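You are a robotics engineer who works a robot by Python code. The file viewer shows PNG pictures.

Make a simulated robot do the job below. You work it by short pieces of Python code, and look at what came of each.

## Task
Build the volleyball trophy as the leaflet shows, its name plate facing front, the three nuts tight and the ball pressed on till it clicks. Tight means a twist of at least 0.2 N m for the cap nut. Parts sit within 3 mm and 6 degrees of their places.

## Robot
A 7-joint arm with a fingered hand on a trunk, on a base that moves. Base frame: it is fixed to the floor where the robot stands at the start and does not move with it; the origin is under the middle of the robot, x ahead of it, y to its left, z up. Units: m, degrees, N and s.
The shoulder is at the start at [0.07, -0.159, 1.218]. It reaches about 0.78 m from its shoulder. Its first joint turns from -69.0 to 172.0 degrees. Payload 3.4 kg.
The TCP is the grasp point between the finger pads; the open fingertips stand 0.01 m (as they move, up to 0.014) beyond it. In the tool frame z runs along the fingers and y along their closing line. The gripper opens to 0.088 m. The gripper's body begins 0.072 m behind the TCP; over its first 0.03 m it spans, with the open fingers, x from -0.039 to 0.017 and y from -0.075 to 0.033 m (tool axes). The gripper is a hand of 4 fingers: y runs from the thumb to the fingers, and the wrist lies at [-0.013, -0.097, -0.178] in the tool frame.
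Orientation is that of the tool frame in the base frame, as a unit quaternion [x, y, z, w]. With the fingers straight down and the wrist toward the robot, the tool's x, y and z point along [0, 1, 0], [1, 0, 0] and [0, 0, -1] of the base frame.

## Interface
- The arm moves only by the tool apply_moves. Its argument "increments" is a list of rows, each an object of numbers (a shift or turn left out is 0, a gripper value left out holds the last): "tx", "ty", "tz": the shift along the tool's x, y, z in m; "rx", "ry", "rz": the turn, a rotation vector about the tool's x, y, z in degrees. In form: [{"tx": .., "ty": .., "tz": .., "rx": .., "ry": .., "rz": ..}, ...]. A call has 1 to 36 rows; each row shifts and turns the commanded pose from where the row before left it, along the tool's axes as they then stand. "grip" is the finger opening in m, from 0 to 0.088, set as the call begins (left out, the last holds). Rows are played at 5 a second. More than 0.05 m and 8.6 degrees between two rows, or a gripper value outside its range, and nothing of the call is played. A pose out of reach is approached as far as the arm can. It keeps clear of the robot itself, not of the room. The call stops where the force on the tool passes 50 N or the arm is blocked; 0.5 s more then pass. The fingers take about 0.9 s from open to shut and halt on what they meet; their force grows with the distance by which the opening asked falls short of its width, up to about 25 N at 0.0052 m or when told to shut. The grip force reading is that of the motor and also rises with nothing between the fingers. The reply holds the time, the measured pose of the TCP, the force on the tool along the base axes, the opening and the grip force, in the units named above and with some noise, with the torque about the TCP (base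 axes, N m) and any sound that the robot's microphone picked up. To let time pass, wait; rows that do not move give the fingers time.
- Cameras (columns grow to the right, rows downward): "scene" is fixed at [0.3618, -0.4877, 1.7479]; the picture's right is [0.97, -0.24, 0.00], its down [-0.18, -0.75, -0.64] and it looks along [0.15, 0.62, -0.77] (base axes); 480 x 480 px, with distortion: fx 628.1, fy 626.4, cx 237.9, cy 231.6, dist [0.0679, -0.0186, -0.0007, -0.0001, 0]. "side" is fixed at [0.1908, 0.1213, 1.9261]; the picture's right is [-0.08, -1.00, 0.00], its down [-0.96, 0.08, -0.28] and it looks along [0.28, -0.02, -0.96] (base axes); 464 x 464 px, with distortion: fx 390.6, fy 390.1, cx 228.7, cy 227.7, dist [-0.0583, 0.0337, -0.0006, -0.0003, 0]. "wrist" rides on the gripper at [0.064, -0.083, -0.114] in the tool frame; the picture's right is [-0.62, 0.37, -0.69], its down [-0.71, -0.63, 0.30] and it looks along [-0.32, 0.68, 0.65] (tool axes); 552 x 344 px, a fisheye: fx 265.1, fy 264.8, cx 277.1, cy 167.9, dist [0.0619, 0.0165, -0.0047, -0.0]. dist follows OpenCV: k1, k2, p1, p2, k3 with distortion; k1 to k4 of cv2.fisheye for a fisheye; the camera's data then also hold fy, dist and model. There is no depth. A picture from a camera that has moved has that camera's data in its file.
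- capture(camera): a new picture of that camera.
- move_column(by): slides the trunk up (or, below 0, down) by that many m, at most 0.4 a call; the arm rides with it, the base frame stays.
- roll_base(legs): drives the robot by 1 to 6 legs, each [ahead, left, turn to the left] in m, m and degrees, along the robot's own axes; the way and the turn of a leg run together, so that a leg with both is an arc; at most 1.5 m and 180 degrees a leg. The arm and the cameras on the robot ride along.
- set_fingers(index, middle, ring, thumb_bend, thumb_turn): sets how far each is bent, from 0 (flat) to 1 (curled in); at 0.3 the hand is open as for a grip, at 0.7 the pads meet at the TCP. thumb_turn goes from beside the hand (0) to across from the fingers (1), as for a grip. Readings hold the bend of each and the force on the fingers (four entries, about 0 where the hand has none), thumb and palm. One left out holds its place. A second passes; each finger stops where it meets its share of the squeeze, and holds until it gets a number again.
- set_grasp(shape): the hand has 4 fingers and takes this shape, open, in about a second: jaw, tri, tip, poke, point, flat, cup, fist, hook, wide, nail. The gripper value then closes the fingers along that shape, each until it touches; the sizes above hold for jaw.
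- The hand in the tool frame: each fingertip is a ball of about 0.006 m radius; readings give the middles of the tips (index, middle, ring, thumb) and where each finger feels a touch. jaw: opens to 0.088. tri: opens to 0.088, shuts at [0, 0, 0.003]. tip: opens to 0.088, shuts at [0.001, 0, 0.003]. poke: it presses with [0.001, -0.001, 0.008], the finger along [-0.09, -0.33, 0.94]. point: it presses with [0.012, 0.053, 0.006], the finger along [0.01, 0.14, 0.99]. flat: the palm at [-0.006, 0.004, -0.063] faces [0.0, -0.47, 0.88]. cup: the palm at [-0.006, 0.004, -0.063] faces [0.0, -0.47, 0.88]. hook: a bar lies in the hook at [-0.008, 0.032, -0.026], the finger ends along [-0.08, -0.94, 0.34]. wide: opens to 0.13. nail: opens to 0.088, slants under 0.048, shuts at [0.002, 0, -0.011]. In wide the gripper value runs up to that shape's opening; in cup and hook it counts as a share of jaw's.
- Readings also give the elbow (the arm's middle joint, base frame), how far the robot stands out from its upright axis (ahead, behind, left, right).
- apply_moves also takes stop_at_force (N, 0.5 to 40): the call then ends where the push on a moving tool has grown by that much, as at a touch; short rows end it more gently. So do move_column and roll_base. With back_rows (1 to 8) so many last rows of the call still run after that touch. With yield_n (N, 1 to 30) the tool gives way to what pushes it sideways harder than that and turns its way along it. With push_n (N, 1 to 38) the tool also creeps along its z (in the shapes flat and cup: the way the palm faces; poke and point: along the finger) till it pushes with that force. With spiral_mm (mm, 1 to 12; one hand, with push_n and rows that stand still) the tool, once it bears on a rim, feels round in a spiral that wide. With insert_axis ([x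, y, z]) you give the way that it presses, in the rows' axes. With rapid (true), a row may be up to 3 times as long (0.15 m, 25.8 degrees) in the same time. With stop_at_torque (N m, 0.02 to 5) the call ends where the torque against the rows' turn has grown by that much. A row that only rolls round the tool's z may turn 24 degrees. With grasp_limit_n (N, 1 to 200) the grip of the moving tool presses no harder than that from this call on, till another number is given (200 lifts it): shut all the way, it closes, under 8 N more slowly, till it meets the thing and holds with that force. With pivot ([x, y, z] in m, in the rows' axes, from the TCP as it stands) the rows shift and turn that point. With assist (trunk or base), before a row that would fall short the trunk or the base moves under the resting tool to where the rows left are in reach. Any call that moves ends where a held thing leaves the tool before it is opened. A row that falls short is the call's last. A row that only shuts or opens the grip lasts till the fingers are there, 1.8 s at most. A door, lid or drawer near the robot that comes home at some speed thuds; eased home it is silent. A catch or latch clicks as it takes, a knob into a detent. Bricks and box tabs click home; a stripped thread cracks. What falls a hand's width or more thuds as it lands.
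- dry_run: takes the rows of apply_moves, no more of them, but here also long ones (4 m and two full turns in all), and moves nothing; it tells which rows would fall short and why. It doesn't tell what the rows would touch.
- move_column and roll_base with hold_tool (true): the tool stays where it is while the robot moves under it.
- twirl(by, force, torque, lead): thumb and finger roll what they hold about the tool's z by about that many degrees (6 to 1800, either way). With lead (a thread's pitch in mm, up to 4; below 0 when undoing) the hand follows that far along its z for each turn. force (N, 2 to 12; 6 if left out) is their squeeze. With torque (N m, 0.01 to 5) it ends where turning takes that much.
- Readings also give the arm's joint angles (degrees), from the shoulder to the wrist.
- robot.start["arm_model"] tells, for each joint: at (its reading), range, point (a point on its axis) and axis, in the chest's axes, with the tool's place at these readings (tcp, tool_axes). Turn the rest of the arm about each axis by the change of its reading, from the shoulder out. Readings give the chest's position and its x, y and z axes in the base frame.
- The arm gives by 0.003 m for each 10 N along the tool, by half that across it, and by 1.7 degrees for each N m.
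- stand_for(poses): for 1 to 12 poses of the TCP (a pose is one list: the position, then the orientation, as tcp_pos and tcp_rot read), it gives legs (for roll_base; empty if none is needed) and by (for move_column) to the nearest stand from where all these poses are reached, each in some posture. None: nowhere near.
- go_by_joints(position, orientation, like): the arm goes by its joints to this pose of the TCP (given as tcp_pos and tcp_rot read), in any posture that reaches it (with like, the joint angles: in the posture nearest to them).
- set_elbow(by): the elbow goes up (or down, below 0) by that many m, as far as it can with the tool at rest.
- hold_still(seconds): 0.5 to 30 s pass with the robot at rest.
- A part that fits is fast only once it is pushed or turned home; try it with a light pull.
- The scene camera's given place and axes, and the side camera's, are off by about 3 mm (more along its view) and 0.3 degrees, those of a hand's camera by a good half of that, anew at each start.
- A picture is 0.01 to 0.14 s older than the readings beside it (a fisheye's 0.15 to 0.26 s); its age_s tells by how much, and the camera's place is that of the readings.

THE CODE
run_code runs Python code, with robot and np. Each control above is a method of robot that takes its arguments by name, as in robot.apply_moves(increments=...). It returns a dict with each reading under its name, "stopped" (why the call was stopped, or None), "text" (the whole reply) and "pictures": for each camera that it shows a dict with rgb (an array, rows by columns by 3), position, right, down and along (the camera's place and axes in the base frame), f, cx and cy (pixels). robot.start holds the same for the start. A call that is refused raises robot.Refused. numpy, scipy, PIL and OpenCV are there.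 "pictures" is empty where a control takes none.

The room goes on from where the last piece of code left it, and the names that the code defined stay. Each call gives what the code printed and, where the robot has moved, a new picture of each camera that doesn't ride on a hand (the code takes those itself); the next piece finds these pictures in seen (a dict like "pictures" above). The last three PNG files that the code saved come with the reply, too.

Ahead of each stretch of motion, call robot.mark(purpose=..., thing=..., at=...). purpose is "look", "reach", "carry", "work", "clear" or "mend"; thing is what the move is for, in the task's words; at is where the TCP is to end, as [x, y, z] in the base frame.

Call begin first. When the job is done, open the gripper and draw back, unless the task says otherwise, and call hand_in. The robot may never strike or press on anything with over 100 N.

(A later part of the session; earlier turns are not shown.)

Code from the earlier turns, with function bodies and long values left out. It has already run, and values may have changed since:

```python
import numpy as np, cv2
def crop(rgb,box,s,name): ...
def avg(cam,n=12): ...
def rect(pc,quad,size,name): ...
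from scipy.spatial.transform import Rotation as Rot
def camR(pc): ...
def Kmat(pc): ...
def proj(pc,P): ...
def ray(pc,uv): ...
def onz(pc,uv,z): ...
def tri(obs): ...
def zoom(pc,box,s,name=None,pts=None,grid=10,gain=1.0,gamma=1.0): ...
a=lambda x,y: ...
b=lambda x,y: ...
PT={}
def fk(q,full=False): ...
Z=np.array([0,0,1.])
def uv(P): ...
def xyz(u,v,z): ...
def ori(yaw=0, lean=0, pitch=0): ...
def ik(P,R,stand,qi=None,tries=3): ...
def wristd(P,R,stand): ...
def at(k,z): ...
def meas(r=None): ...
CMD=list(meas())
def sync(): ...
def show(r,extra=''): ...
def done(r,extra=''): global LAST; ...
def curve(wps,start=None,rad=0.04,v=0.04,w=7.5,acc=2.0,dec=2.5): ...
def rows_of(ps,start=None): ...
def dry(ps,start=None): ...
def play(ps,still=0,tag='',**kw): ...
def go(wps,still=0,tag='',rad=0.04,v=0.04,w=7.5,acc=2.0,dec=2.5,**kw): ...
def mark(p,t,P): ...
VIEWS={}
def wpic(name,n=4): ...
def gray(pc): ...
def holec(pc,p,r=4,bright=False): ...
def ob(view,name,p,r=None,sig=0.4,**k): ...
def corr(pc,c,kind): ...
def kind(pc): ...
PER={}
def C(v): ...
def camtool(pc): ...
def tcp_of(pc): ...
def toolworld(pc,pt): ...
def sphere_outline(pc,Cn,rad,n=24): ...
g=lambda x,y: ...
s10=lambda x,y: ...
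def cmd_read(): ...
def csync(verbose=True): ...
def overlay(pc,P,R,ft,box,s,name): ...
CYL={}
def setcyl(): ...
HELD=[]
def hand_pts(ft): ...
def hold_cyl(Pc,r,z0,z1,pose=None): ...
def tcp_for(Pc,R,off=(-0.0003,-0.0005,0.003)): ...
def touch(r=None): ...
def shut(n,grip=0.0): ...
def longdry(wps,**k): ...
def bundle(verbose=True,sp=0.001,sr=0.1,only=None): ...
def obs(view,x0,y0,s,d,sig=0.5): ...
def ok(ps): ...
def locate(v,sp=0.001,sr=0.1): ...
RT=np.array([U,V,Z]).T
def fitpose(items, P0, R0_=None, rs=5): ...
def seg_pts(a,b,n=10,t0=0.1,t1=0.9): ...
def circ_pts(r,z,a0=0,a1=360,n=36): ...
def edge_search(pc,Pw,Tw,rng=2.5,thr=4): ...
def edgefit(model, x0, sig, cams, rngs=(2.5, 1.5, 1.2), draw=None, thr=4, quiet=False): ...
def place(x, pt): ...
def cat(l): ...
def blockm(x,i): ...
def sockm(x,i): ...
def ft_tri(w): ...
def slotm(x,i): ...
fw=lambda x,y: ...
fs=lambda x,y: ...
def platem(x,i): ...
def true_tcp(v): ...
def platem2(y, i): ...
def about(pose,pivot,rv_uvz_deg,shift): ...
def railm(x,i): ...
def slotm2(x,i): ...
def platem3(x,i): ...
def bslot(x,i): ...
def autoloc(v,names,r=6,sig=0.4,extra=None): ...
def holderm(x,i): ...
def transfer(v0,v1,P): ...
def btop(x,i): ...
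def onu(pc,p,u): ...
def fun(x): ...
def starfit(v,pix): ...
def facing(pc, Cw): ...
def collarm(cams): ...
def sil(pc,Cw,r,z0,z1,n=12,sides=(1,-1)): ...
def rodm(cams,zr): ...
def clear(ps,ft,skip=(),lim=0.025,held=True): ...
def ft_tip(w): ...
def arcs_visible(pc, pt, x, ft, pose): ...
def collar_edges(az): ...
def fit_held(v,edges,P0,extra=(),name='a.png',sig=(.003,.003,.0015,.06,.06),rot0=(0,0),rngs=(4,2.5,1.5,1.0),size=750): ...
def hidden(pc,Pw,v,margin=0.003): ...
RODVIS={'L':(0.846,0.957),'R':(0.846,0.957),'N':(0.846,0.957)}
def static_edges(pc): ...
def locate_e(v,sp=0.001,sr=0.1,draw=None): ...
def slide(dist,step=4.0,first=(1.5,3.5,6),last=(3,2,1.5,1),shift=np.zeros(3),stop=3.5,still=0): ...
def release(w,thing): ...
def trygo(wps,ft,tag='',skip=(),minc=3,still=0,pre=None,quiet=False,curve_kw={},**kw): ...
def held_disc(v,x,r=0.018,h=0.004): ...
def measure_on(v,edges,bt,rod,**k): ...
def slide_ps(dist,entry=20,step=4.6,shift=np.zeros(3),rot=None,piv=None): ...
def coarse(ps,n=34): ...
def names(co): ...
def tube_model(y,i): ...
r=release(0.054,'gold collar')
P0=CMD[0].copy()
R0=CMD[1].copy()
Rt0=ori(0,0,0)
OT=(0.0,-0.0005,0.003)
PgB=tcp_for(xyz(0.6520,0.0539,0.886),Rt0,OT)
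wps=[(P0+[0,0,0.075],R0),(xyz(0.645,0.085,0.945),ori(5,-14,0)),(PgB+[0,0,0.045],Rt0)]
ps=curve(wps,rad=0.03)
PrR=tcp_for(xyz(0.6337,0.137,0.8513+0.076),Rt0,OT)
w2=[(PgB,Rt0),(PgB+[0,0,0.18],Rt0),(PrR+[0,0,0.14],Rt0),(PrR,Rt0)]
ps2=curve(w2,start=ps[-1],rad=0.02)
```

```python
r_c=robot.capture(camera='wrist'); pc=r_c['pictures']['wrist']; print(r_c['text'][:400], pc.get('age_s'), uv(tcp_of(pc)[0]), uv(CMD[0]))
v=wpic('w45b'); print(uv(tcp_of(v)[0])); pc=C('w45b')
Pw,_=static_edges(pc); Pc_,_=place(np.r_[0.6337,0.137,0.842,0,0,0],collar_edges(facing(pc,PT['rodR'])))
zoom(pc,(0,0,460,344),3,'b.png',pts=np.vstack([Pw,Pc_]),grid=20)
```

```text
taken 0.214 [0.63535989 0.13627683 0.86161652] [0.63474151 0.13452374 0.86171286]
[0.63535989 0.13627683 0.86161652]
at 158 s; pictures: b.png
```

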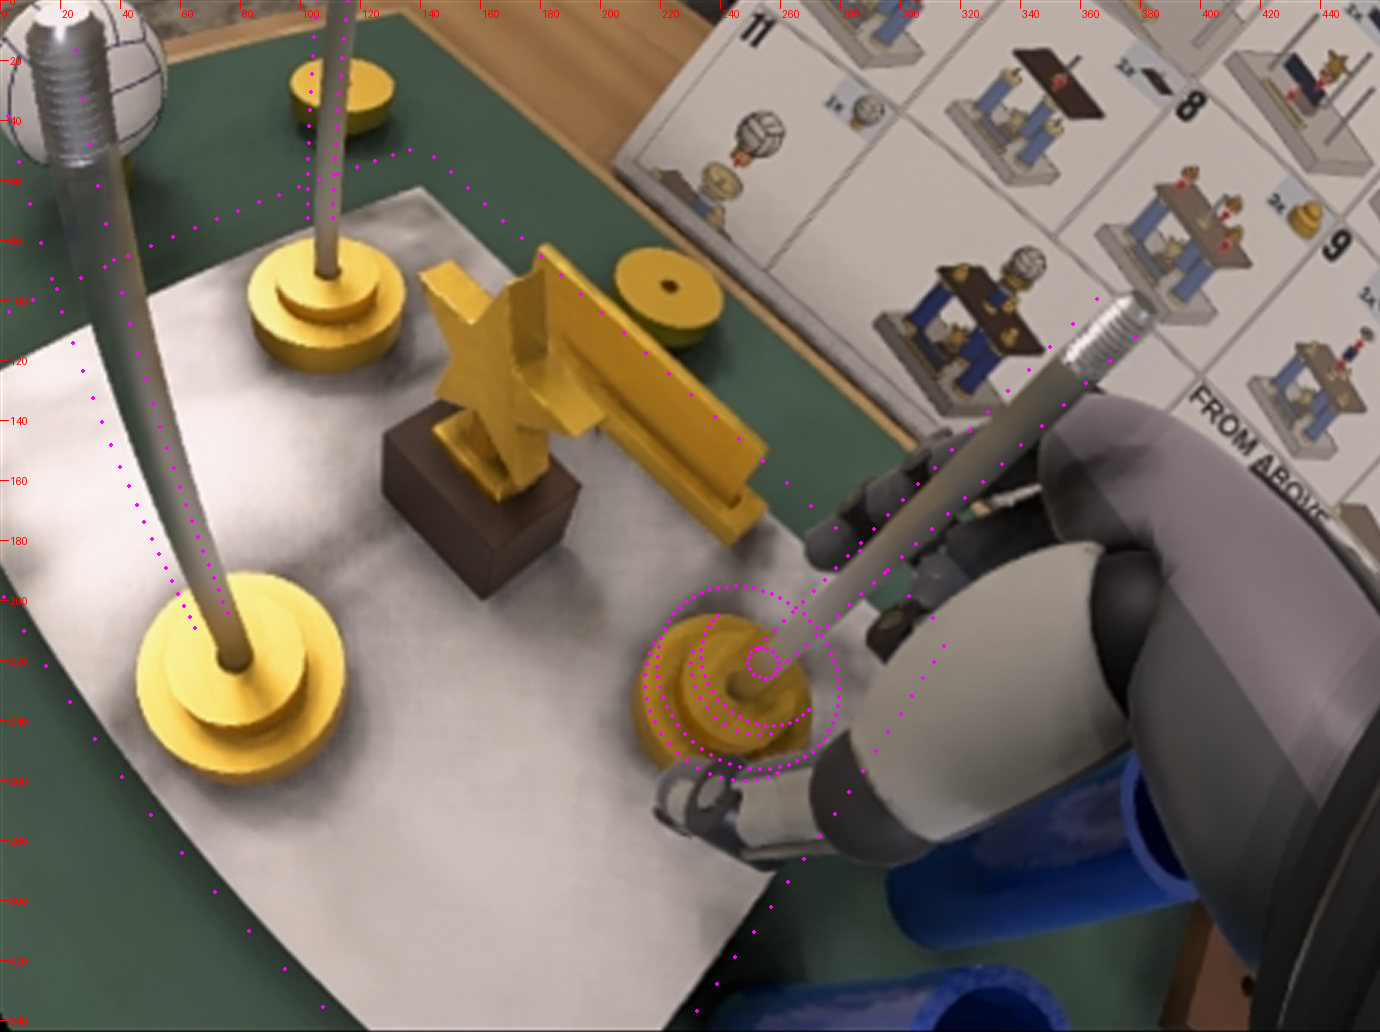

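```python
VIEWS.pop('w45a'); VIEWS.pop('w45b'); PER.pop('w45a',None)
mark('reach','blue tube',PgB)
r=trygo(wps,ft_tip(0.054),'to tubeB',skip=('marble',),curve_kw=dict(rad=0.03))
r=done(robot.set_grasp(shape='tri'),'tri'); print(r['fingertips'])
v=wpic('w45'); locate_e('w45',draw='b.png')
def tube_edges_at(pc,Cw,top=0.0895,bottom=True,inner=True):
    az=facing(pc,Cw); L=[circ_pts(0.0169,top,0,360,40),sil(pc,Cw,0.0169,0.006,top-0.008,16)]
    if inner: L.append(circ_pts(0.0133,top,0,360,30))
    if bottom: L.append(circ_pts(0.0169,0,az-70,az+70,12))
    return cat(L)
def fit_tube(v,P0,sig=(.002,.002,.001,.001,.001),name='a.png',rngs=(3,2,1.2),**k):
    pc=C(v); x0=np.r_[uv(P0),0,0,0]; E=arcs_visible(pc,tube_edges_at(pc,P0+Z*0.04,**k),x0,VIEWS[v]['reading']['fingertips'],true_tcp(v))
    p=proj(pc,place(x0,E)[0]); kp=(p[:,0]>3)&(p[:,0]<548)&(p[:,1]>3)&(p[:,1]<340); E=(E[0][kp],E[1][kp])
    x,sd=edgefit(lambda x,i:place(x,E),x0,list(sig)+[1e-5],[pc],rngs=rngs,draw=(name,700)); print('tube',np.round(x[:3],4),'tilt',np.round(np.degrees(x[3:5]),2)); return x
xt=fit_tube('w45',xyz(0.652,0.0539,0.810))
```

```text
to tubeB 7 (True, 'every row is in reach') {'rodR': (9.3, 'f1'), 'colR': (10.3, 'thumb'), 'plate': (20.3, 'f0'), 'rail': (20.4, 'f0'), 'tubeA': (22.7, 'thumb'), 'tubeB': (23.0, 'f2')}
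to tubeB t 159.9 uvz [0.6535 0.0543 0.9353] err mm [1.  0.4 1.3] deg [ 0.   -0.    0.15] F [0.1 0.1 0. ] T [0.0, 0.02, -0.02] w 0.0541 ff 0.1 [0.0, 0.0, 0.0, 0.0, 0.1, 0.0] q [133.6, 32.8, 16.1, 105.4, 64.8, 21.7, -94.2] stop None ["joints allow a turn about the tool's z of: [160.0, -140.0]"]
tri t 160.8 uvz [0.6534 0.0548 0.9352] err mm [0.9 0.9 1.2] deg [ 0.16 -0.02  0.15] F [-0.5 -0.1  0. ] T [-0.01, 0.0, -0.01] w 0.0807 ff 0.1 [0.0, 0.1, 0.1, 0.1, 0.1, 0.0] q [133.5, 32.8, 16.2, 105.4, 64.8, 21.8, -94.2] stop None []
[[0.0066, 0.0489, 0.0024], [-0.0081, 0.046, 0.0038], [-0.0201, -0.0043, -0.0467], [0.0001, -0.0492, 0.0004]]
locate_e w45 89 med 0.11 [-0.3 -0.  -0.9] [-0.01  0.05 -0.05] tcp-cmd [0.2 1.4 0.1]
edgefit n [114] med px 0.1 sd [0.13 0.12 0.24 0.94 0.84 0.01]
tube [0.6514 0.0539 0.8109] tilt [0.02 0.01]
at 161 s; pictures: scene, side, b.png, a.png
```

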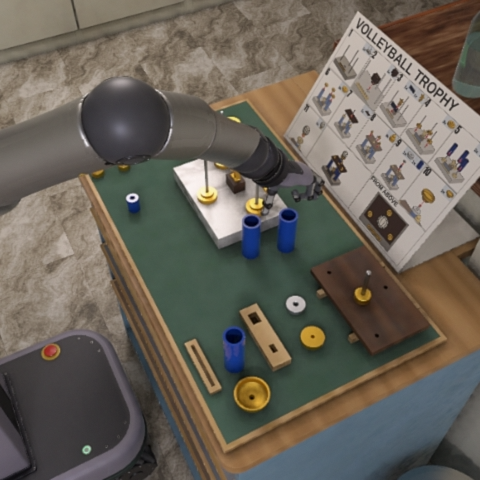

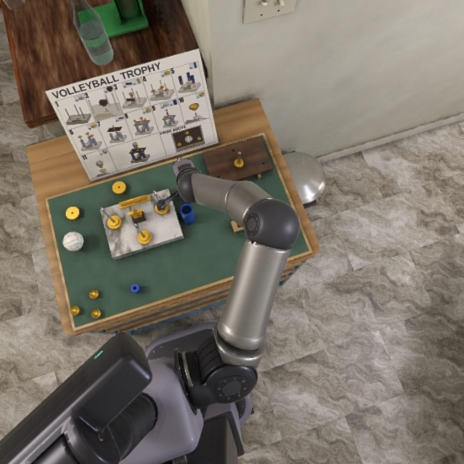

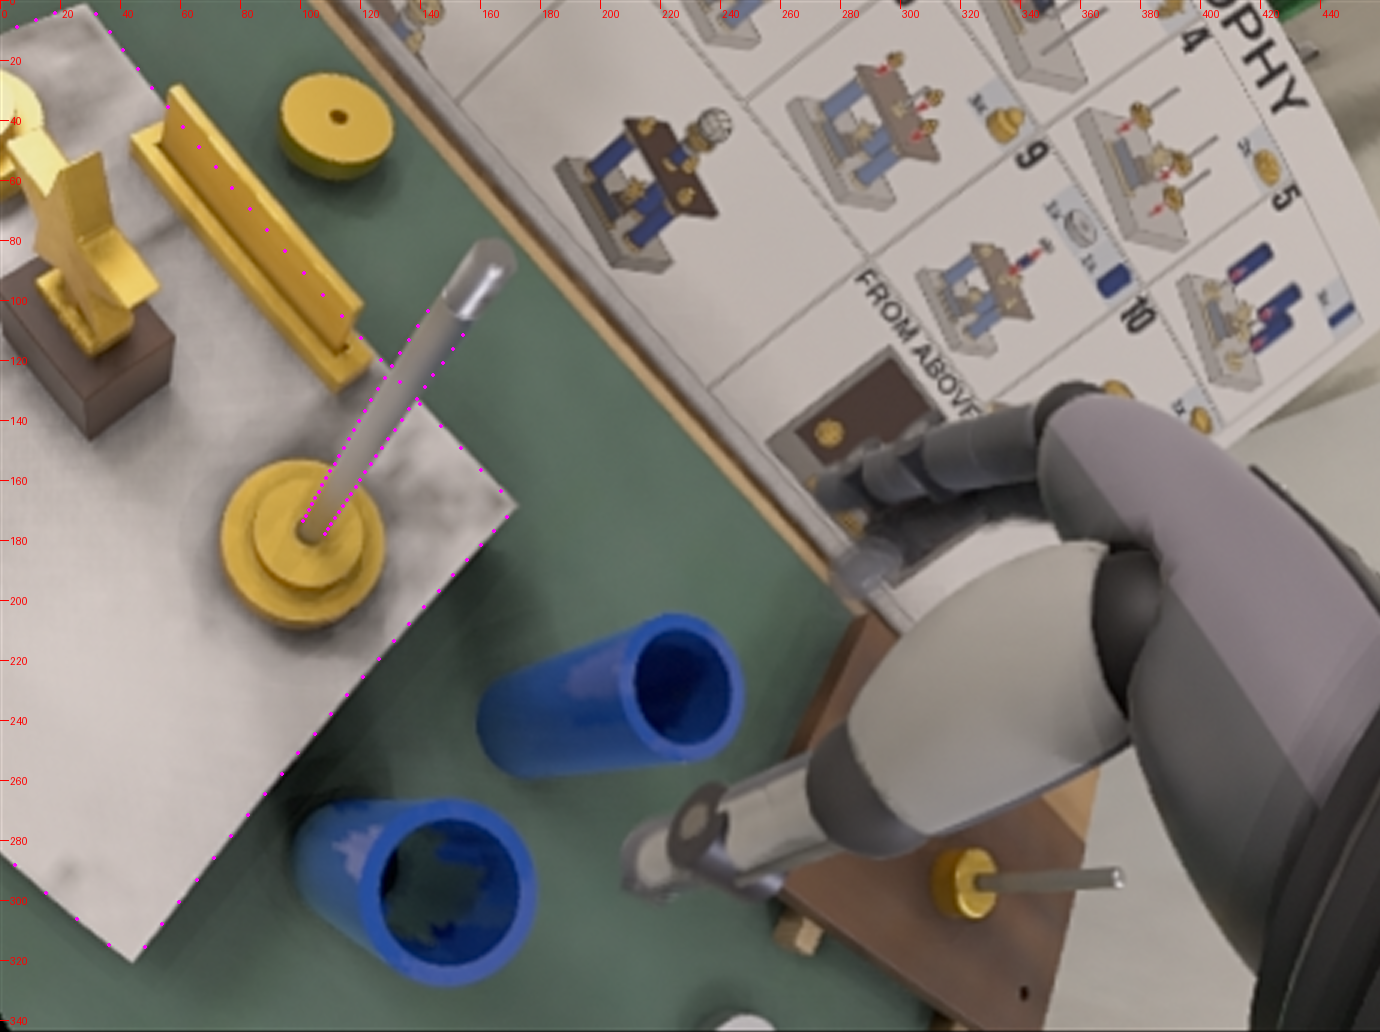

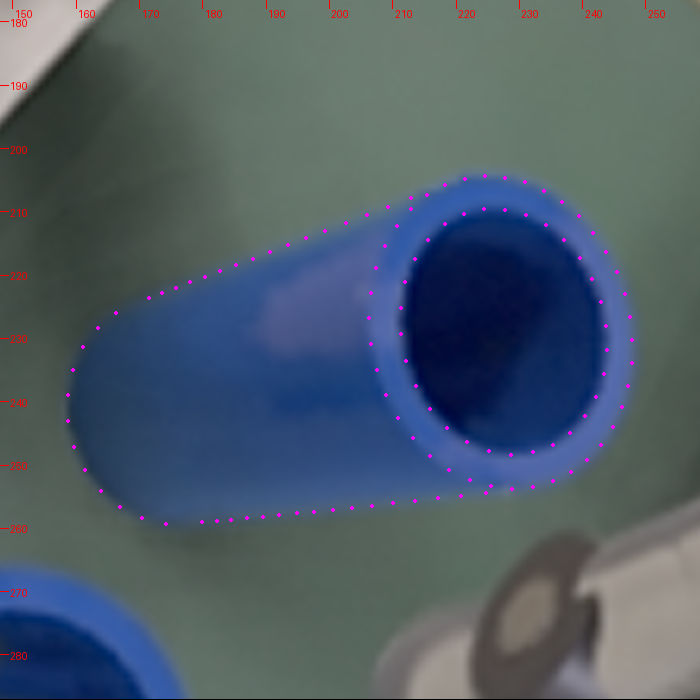

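```python
OT=(-0.0002,0.0002,0.003)
PgB=tcp_for(xyz(0.6514,0.0536,0.886),Rt0,OT)
r=trygo([(PgB,Rt0)],ft_tri(0.05),'down',still=1,curve_kw=dict(v=0.016),grip=0.05)
r=shut(6)
v=wpic('w46'); locate_e('w46')
xt=fit_tube('w46',xyz(0.6514,0.0539,0.8105),sig=(.002,.002,.001,.02,.02))
```

```text
down 6 (True, 'every row is in reach') {'tubeB': (7.7, 'f0'), 'tubeA': (11.9, 'thumb')}
down t 162.7 uvz [0.6523 0.0539 0.8884] err mm [ 1.1  0.1 -0.6] deg [ 0.16 -0.02  0.15] F [ 0.2 -0.3  0.7] T [0.02, 0.01, 0.03] w 0.05 ff 0.1 [0.1, 0.1, 0.0, 0.1, 0.0, 0.0] q [124.1, 36.1, 20.7, 103.3, 51.6, 24.5, -85.8] stop None ["joints allow a turn about the tool's z of: [150.0, -130.0]"]
shut t 164.5 uvz [0.6522 0.0539 0.8882] err mm [ 1.   0.1 -0.8] deg [ 0.16 -0.02  0.15] F [0.2 1.1 0.2] T [0.0, 0.0, 0.01] w 0.0276 ff 5.4 [3.4, 2.3, 0.1, 0.0, 5.7, 0.0] q [124.1, 36.1, 20.7, 103.3, 51.6, 24.5, -85.9] stop None ['mean force: [0.07, 0.22, -0.15]', 'touch: [[0.0052, 0.0124, 0.0028], [-0.0077, 0.0156, 0.0035], -, [-0.0001, -0.0181, 0.0015]]', "joints allow a turn about the tool's z of: [150.0, -130.0]"]
[[0.0072, 0.0167, 0.0035], [-0.0077, 0.019, 0.0033], [-0.0209, -0.0053, -0.0502], [0.0004, -0.0213, 0.0018]]
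locate_e w46 79 med 0.1 [-0.7 -0.2 -0.1] [-0.02  0.02 -0.11] tcp-cmd [ 0.2  1.5 -1.3]
edgefit n [74] med px 0.19 sd [0.16 0.15 0.29 1.48 2.26 0.01]
tube [0.6506 0.0545 0.8108] tilt [ 0.69 -0.31]
at 165 s; pictures: scene, side, a.png
```

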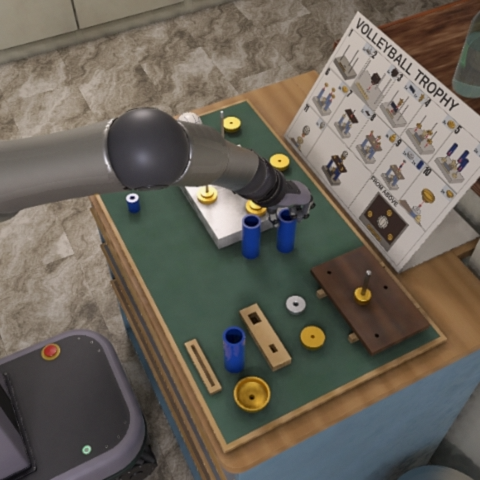

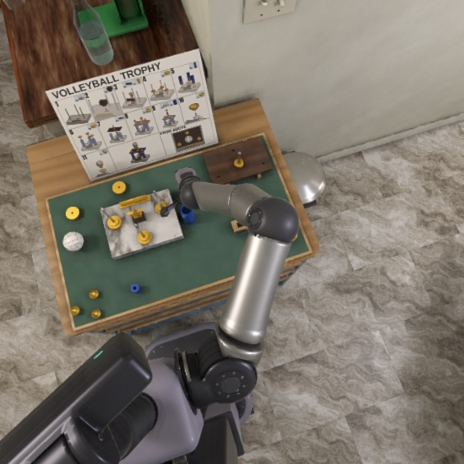

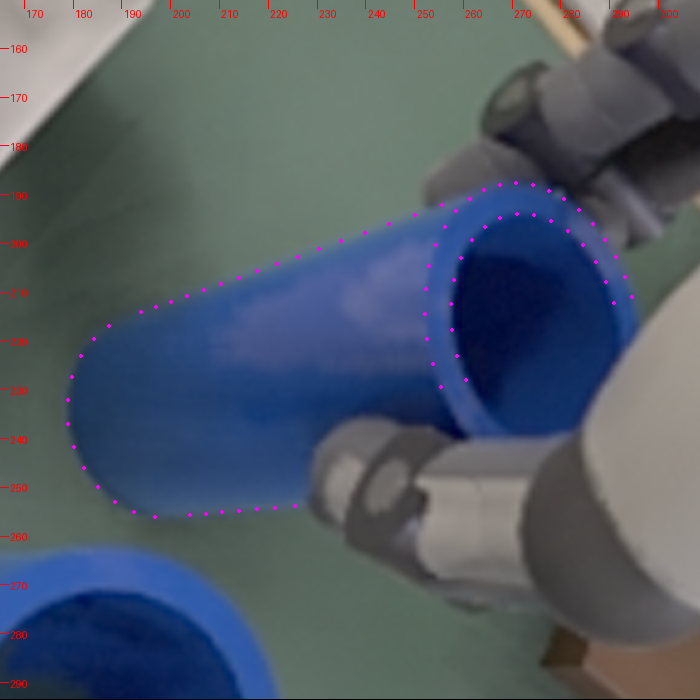

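```python
def held_tube(v,x):
    Pt,Rt_=true_tcp(v); bt=Rt_.T@(xyz(*x[:3])-Pt); Rp=RT@Rot.from_rotvec(x[3:6]).as_matrix(); ax=Rt_.T@Rp[:,2]
    HELD[:]=[(bt+ax*h,0.017) for h in np.linspace(0.017,0.073,8)]+[(bt+Rt_.T@Rp@np.array([0.016*np.cos(t),0.016*np.sin(t),0.001]),0.001) for t in np.linspace(0,6.28,16)]+[(bt+ax*0.001,0.001)]
    return bt,ax
bt,ax=held_tube('w46',xt); print(bt,ax)
CYL.pop('tubeB'); Pg=CMD[0].copy()
Pr=xyz(0.6337,0.137,0.982)-Rt0@bt
mark('carry','blue tube',xyz(0.6337,0.137,0.8513)-Rt0@bt)
r=trygo([(np.r_[Pg[:2],Pr[2]+0.008],Rt0),(Pr+Z*0.008,Rt0),(Pr,Rt0)],ft_tri(0.028),'carry tube',still=2,curve_kw=dict(rad=0.05))
v=wpic('w47'); locate_e('w47',draw='b.png'); Pt,Rt_=true_tcp('w47')
xt=fit_tube('w47',Pt+Rt_@bt,sig=(.004,.004,.001,.05,.05),rngs=(5,3,2,1.2))
print('offset',np.round((xt[:2]-uv(PT['rodR'])[:2])*1000,2))
```

```text
[-0.00083683 -0.00071039  0.07687547] [-0.01228356 -0.00657897 -0.99990291]
carry tube 9 (True, 'every row is in reach') {'rodR': (7.0, 'held'), 'tubeA': (21.8, 'thumb')}
carry tube t 166.9 uvz [0.6336 0.1385 1.0595] err mm [-0.8  0.7  0.6] deg [ 0.16 -0.02  0.06] F [-0.7  0.3  0.8] T [-0.03, 0.0, -0.02] w 0.0271 ff 6.3 [2.9, 2.6, 0.0, 0.0, 5.5, 0.0] q [152.0, 21.2, 21.8, 110.1, 101.6, 29.3, -113.0] stop None ['mean force: [-0.29, 0.35, -0.13]', 'touch: [[0.0064, 0.0129, 0.0037], [-0.0072, 0.0152, 0.0031], -, [-0.0003, -0.0188, 0.0014]]', "joints allow a turn about the tool's z of: [150.0, -30.0]"]
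locate_e w47 191 med 0.11 [ 0.4 -0.2 -0.8] [-0.11  0.22 -0.08] tcp-cmd [-0.3  0.9  0.3]
edgefit n [73] med px 0.18 sd [0.17 0.16 0.36 1.57 2.74 0.01]
tube [0.6333 0.1373 0.9821] tilt [ 0.26 -0.43]
offset [-0.41  0.32]
at 167 s; pictures: scene, side, b.png, a.png
```

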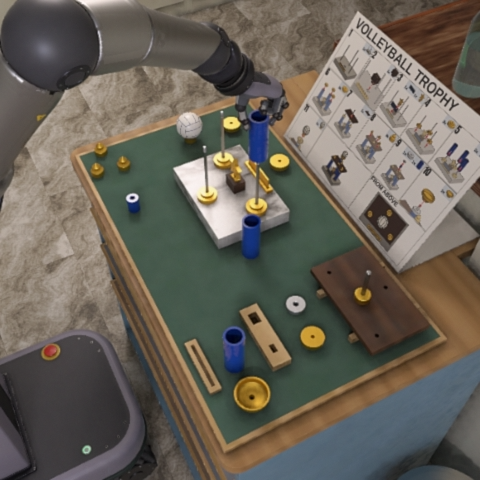

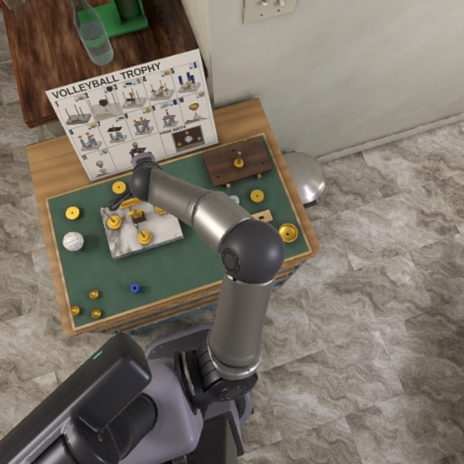

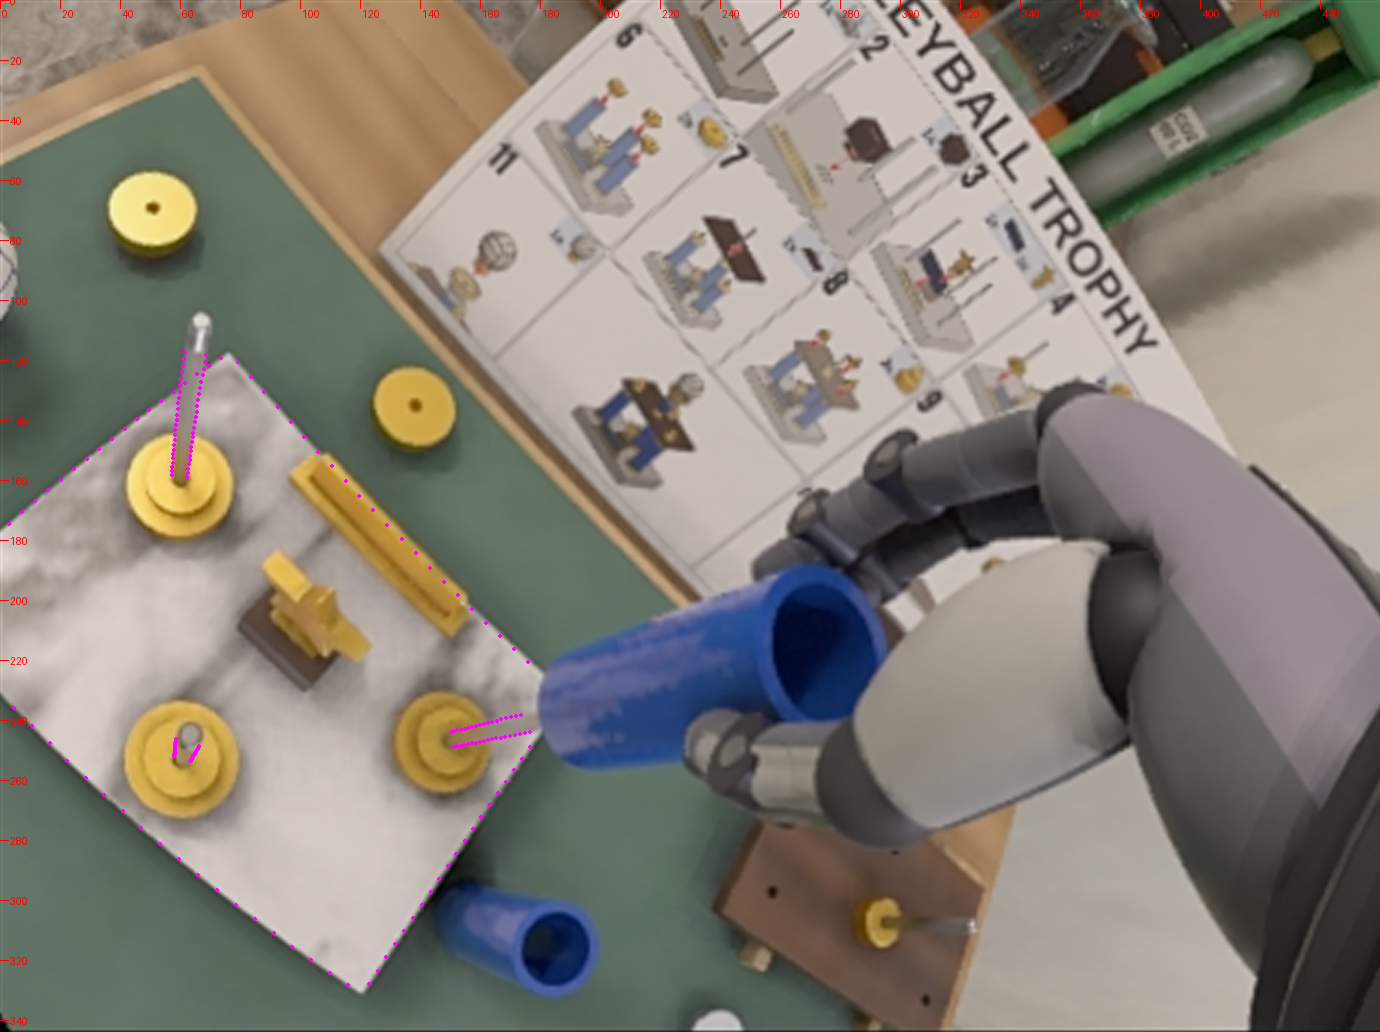

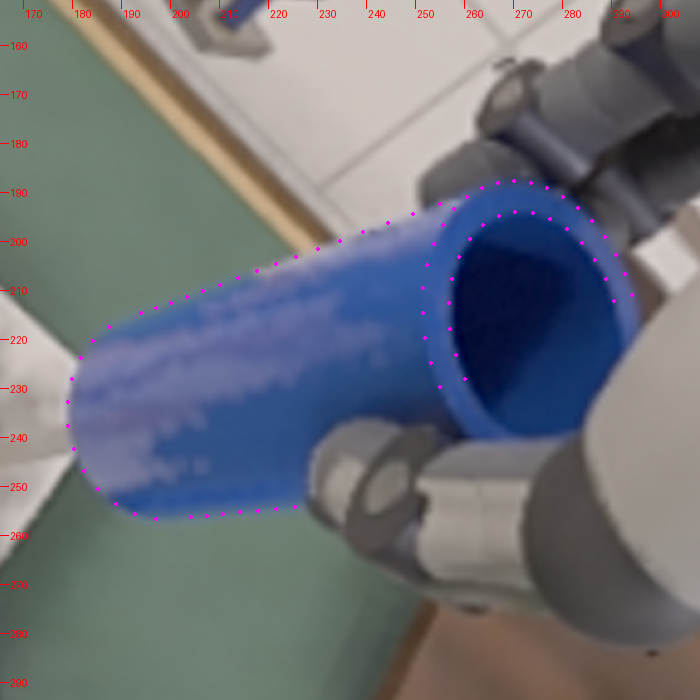

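```python
bt,ax=held_tube('w47',xt)
Pn=CMD[0]+xyz(0.0004,-0.0003,0)-Z*(0.9821-0.8615)
r=trygo([(Pn,Rt0)],ft_tri(0.028),'lower tube',skip=('rodR','colR'),still=2,curve_kw=dict(v=0.025))
RODVIS['R']=(0.955,0.957)
v=wpic('w48'); locate_e('w48',draw='b.png'); Pt,Rt_=true_tcp('w48')
xt=fit_tube('w48',Pt+Rt_@bt,sig=(.003,.003,.001,.03,.03))
print('offset',np.round((xt[:2]-uv(PT['rodR'])[:2])*1000,2))
```

```text
lower tube 8 (True, 'every row is in reach') {'marble': (19.1, 'held')}
lower tube t 169.5 uvz [0.6342 0.1384 0.9403] err mm [-0.6  0.8  2. ] deg [ 0.16 -0.02  0.15] F [-0.1  0.4 -0.7] T [-0.03, 0.0, 0.01] w 0.0271 ff 6.1 [3.0, 2.7, 0.1, 0.0, 5.3, 0.0] q [134.9, 18.0, 18.9, 110.8, 60.1, 24.6, -72.9] stop None ['mean force: [0.3, 0.12, -0.5]', 'touch: [[0.0058, 0.0128, 0.0036], [-0.0074, 0.0154, 0.0028], -, [-0.0001, -0.0184, 0.0013]]', "joints allow a turn about the tool's z of: [340.0, -180.0]"]
locate_e w48 142 med 0.13 [-1.2 -0.4 -1. ] [ 0.03  0.04 -0.  ] tcp-cmd [-0.2  2.  -0.4]
edgefit n [74] med px 0.13 sd [0.17 0.15 0.4  1.38 2.68 0.01]
tube [0.6331 0.1382 0.8614] tilt [ 0.25 -0.17]
offset [-0.55  1.21]
at 169 s; pictures: scene, side, b.png, a.png
```

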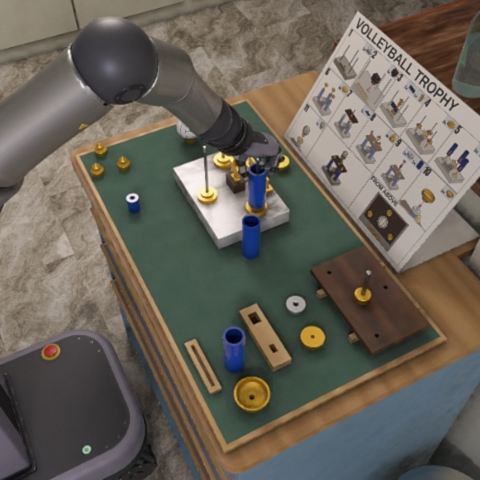

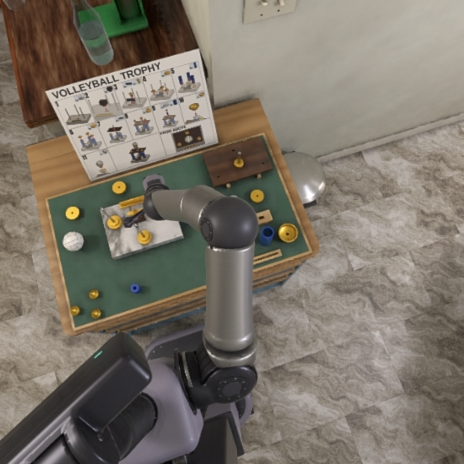

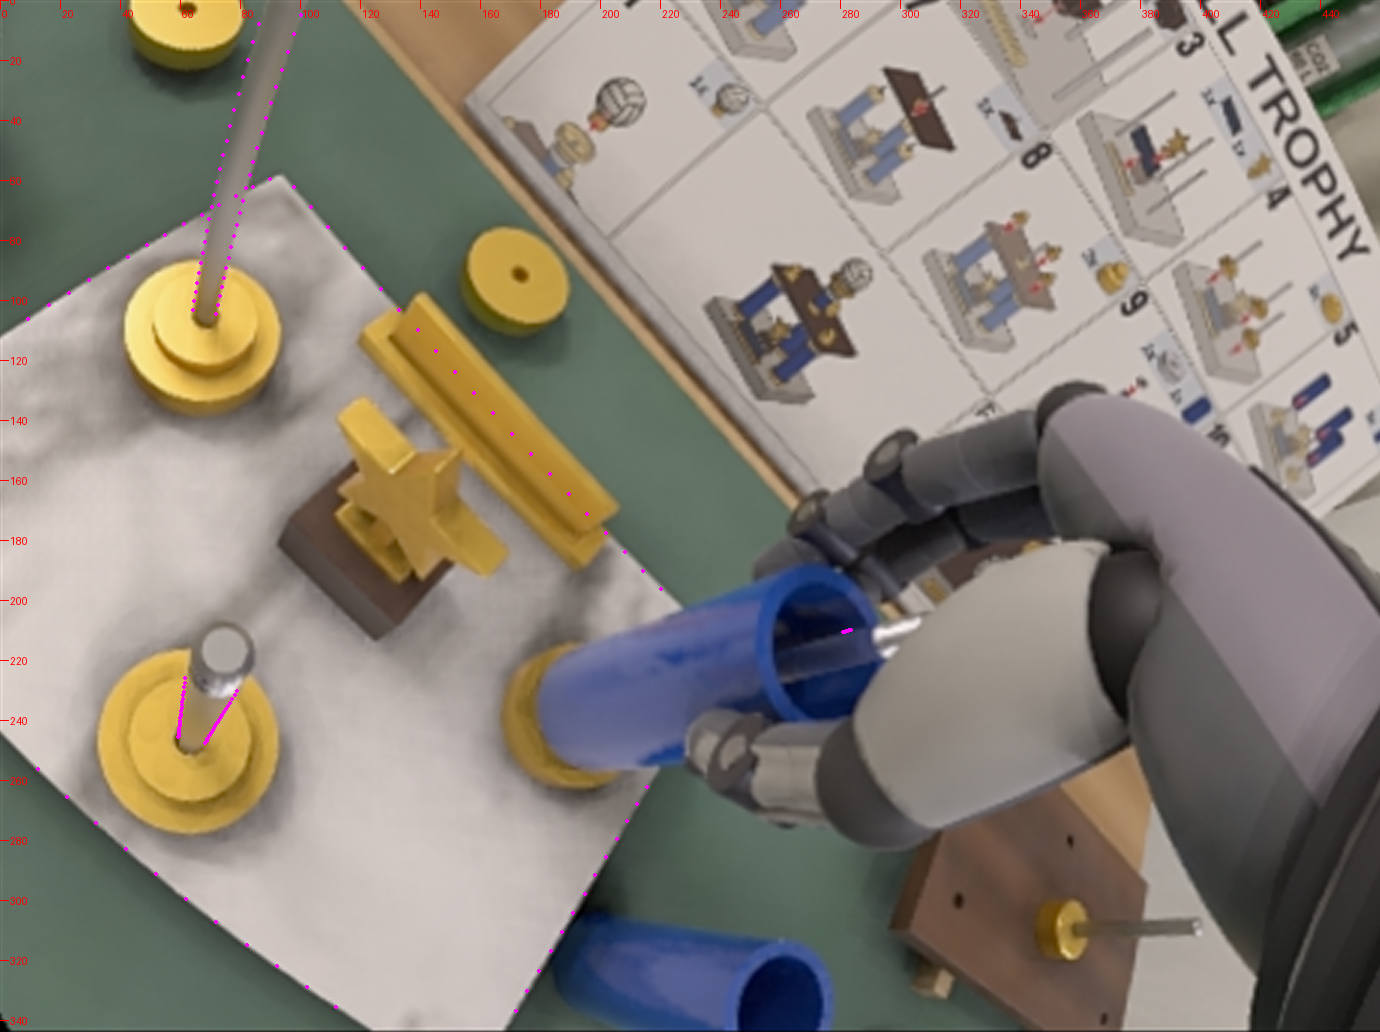

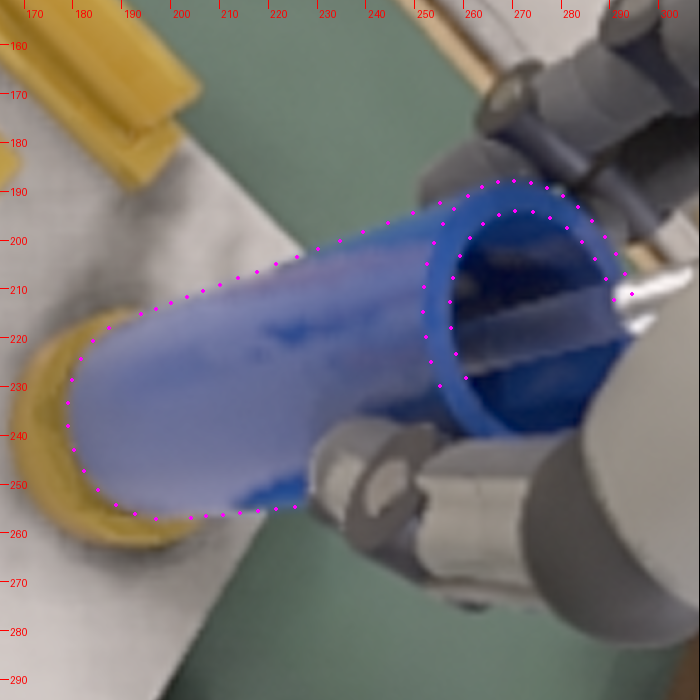

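```python
def fit_collar_base(v,P0):
    pc=C(v); az=facing(pc,P0); E=cat([circ_pts(0.020,0,az-75,az+75,24),circ_pts(0.020,0.0093,az-90,az+90,30)])
    x0=np.r_[uv(P0)[:2],0.842,0,0,0]
    x,sd=edgefit(lambda x,i:place(x,E),x0,[.001,.001,1e-5,1e-5,1e-5,1e-5],[pc],rngs=(2,1.2)); print('collar',np.round(x[:2],4)); return x
xc=fit_collar_base('w48',PT['rodR'])
e=xt[:2]-(xc[:2]+uv(PT['rodR'])[:2])/2; print(e)
sh=xyz(-e[0],-e[1],0)
ps=[(CMD[0]+sh-Z*z/1000,CMD[1]) for z in (0.5,1.5,3,4.5,6,7.5,9,10.5)]
r=play(ps,tag='seat tube',stop_at_force=3.0,still=1)
v=wpic('w49'); locate_e('w49'); Pt,Rt_=true_tcp('w49')
xt=fit_tube('w49',Pt+Rt_@bt,sig=(.003,.003,.002,.03,.03))
```

```text
edgefit n [47] med px 0.33 sd [0.11 0.11 0.01 0.01 0.01 0.01]
collar [0.6333 0.137 ]
[-0.00033599  0.00120498]
seat tube t 172.0 uvz [0.6355 0.1365 0.9307] err mm [0.4 0.2 2.9] deg [ 0.16 -0.02  0.15] F [-0.4  0.6 -0.1] T [-0.01, 0.03, -0.04] w 0.0279 ff 5.9 [2.9, 2.3, 0.0, 0.0, 5.4, 0.0] q [133.2, 18.8, 19.1, 110.4, 57.6, 25.2, -71.5] stop stopped in row 9: the force on the tool changed by as much as was asked; the commanded pose now lies on the row's line, as far along as the tool got ['touch: [[0.0065, 0.0133, 0.0038], [-0.0072, 0.0141, 0.0028], -, [-0.0006, -0.0185, 0.002]]', "joints allow a turn about the tool's z of: [340.0, -180.0]", "stopped in row 9: the force on the tool changed by as much as was asked; the commanded pose now lies on the row's line, as far along as the tool got"]
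locate_e w49 136 med 0.12 [-1.   0.1  0.4] [-0.05  0.19  0.03] tcp-cmd [-0.5  0.5 -1.3]
edgefit n [70] med px 0.18 sd [0.19 0.16 0.4  1.52 2.72 0.01]
tube [0.6337 0.1358 0.8528] tilt [ 0.45 -0.46]
at 172 s; pictures: scene, side, a.png
```

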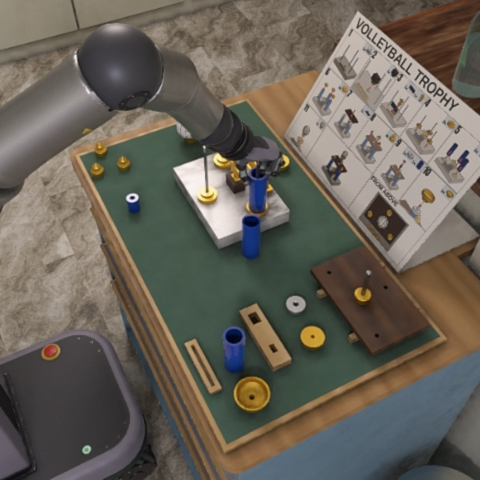

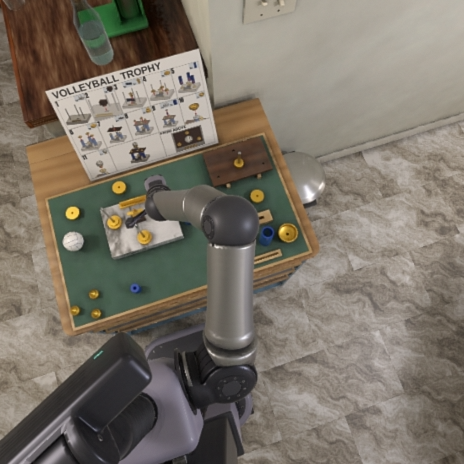

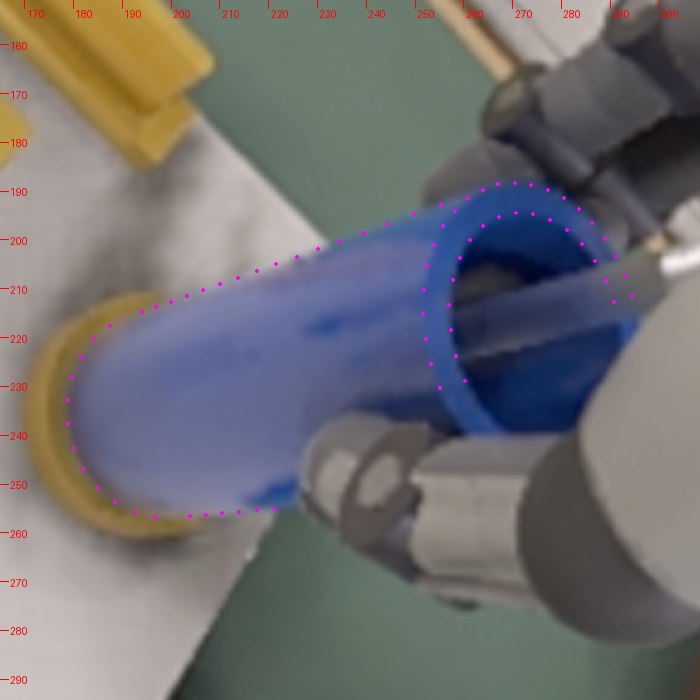

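```python
csync()
r=release(0.048,'blue tube'); HELD.clear()
CYL['tubeR']=(PT['rodR'],0.017,0.85,0.942); RODVIS.pop('R')
P0=CMD[0].copy()
PgA=tcp_for(xyz(0.5863,0.0716,0.886),Rt0,OT)
mark('reach','blue tube',PgA)
wps=[(P0+Z*0.045,Rt0),(xyz(0.615,0.09,0.975),Rt0),(PgA+Z*0.06,Rt0),(PgA+Z*0.03,Rt0)]
r=trygo(wps,ft_tri(0.048),'to tubeA',still=2,curve_kw=dict(rad=0.025))
v=wpic('w50'); locate_e('w50',draw='b.png')
xt=fit_tube('w50',xyz(0.5863,0.0716,0.8105))
```

```text
csync [ 0.   0.3 -1.6] [-0.09 -0.06  0.01] 0.0009 20
open t 173.3 uvz [0.6356 0.137  0.9285] err mm [ 0.1  0.2 -0.6] deg [ 0.09  0.06 -0.01] F [ 0.4 -0.1 -0.6] T [0.04, 0.02, 0.02] w 0.047 ff 0.1 [0.0, 0.0, 0.1, 0.0, 0.1, 0.0] q [133.1, 18.7, 19.2, 110.3, 57.5, 25.3, -71.4] stop None ['mean force: [0.09, 0.27, 0.24]', "joints allow a turn about the tool's z of: [340.0, -180.0]"]
to tubeA 7 (True, 'every row is in reach') {'tubeR': (5.3, 'thumb'), 'rodR': (13.9, 'f2'), 'tubeA': (16.5, 'f0')}
to tubeA t 175.2 uvz [0.586  0.0713 0.9194] err mm [-0.1 -0.5  0.4] deg [0.   0.   0.15] F [ 1.  -0.2 -0.4] T [0.01, -0.01, 0.04] w 0.0474 ff 0.1 [0.0, 0.0, 0.0, 0.0, 0.0, 0.0] q [138.5, 35.5, 12.9, 122.1, 43.0, 29.2, -71.8] stop None ['mean force: [-0.08, 0.09, 0.27]', "joints allow a turn about the tool's z of: [350.0, -210.0]"]
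locate_e w50 92 med 0.13 [-0.  -0.1 -1.5] [0.02 0.06 0.02] tcp-cmd [-0.2  0.4  1.6]
edgefit n [96] med px 0.11 sd [0.15 0.14 0.25 1.45 0.89 0.01]
tube [0.586  0.0717 0.8107] tilt [0.11 0.01]
at 175 s; pictures: scene, side, b.png, a.png
```

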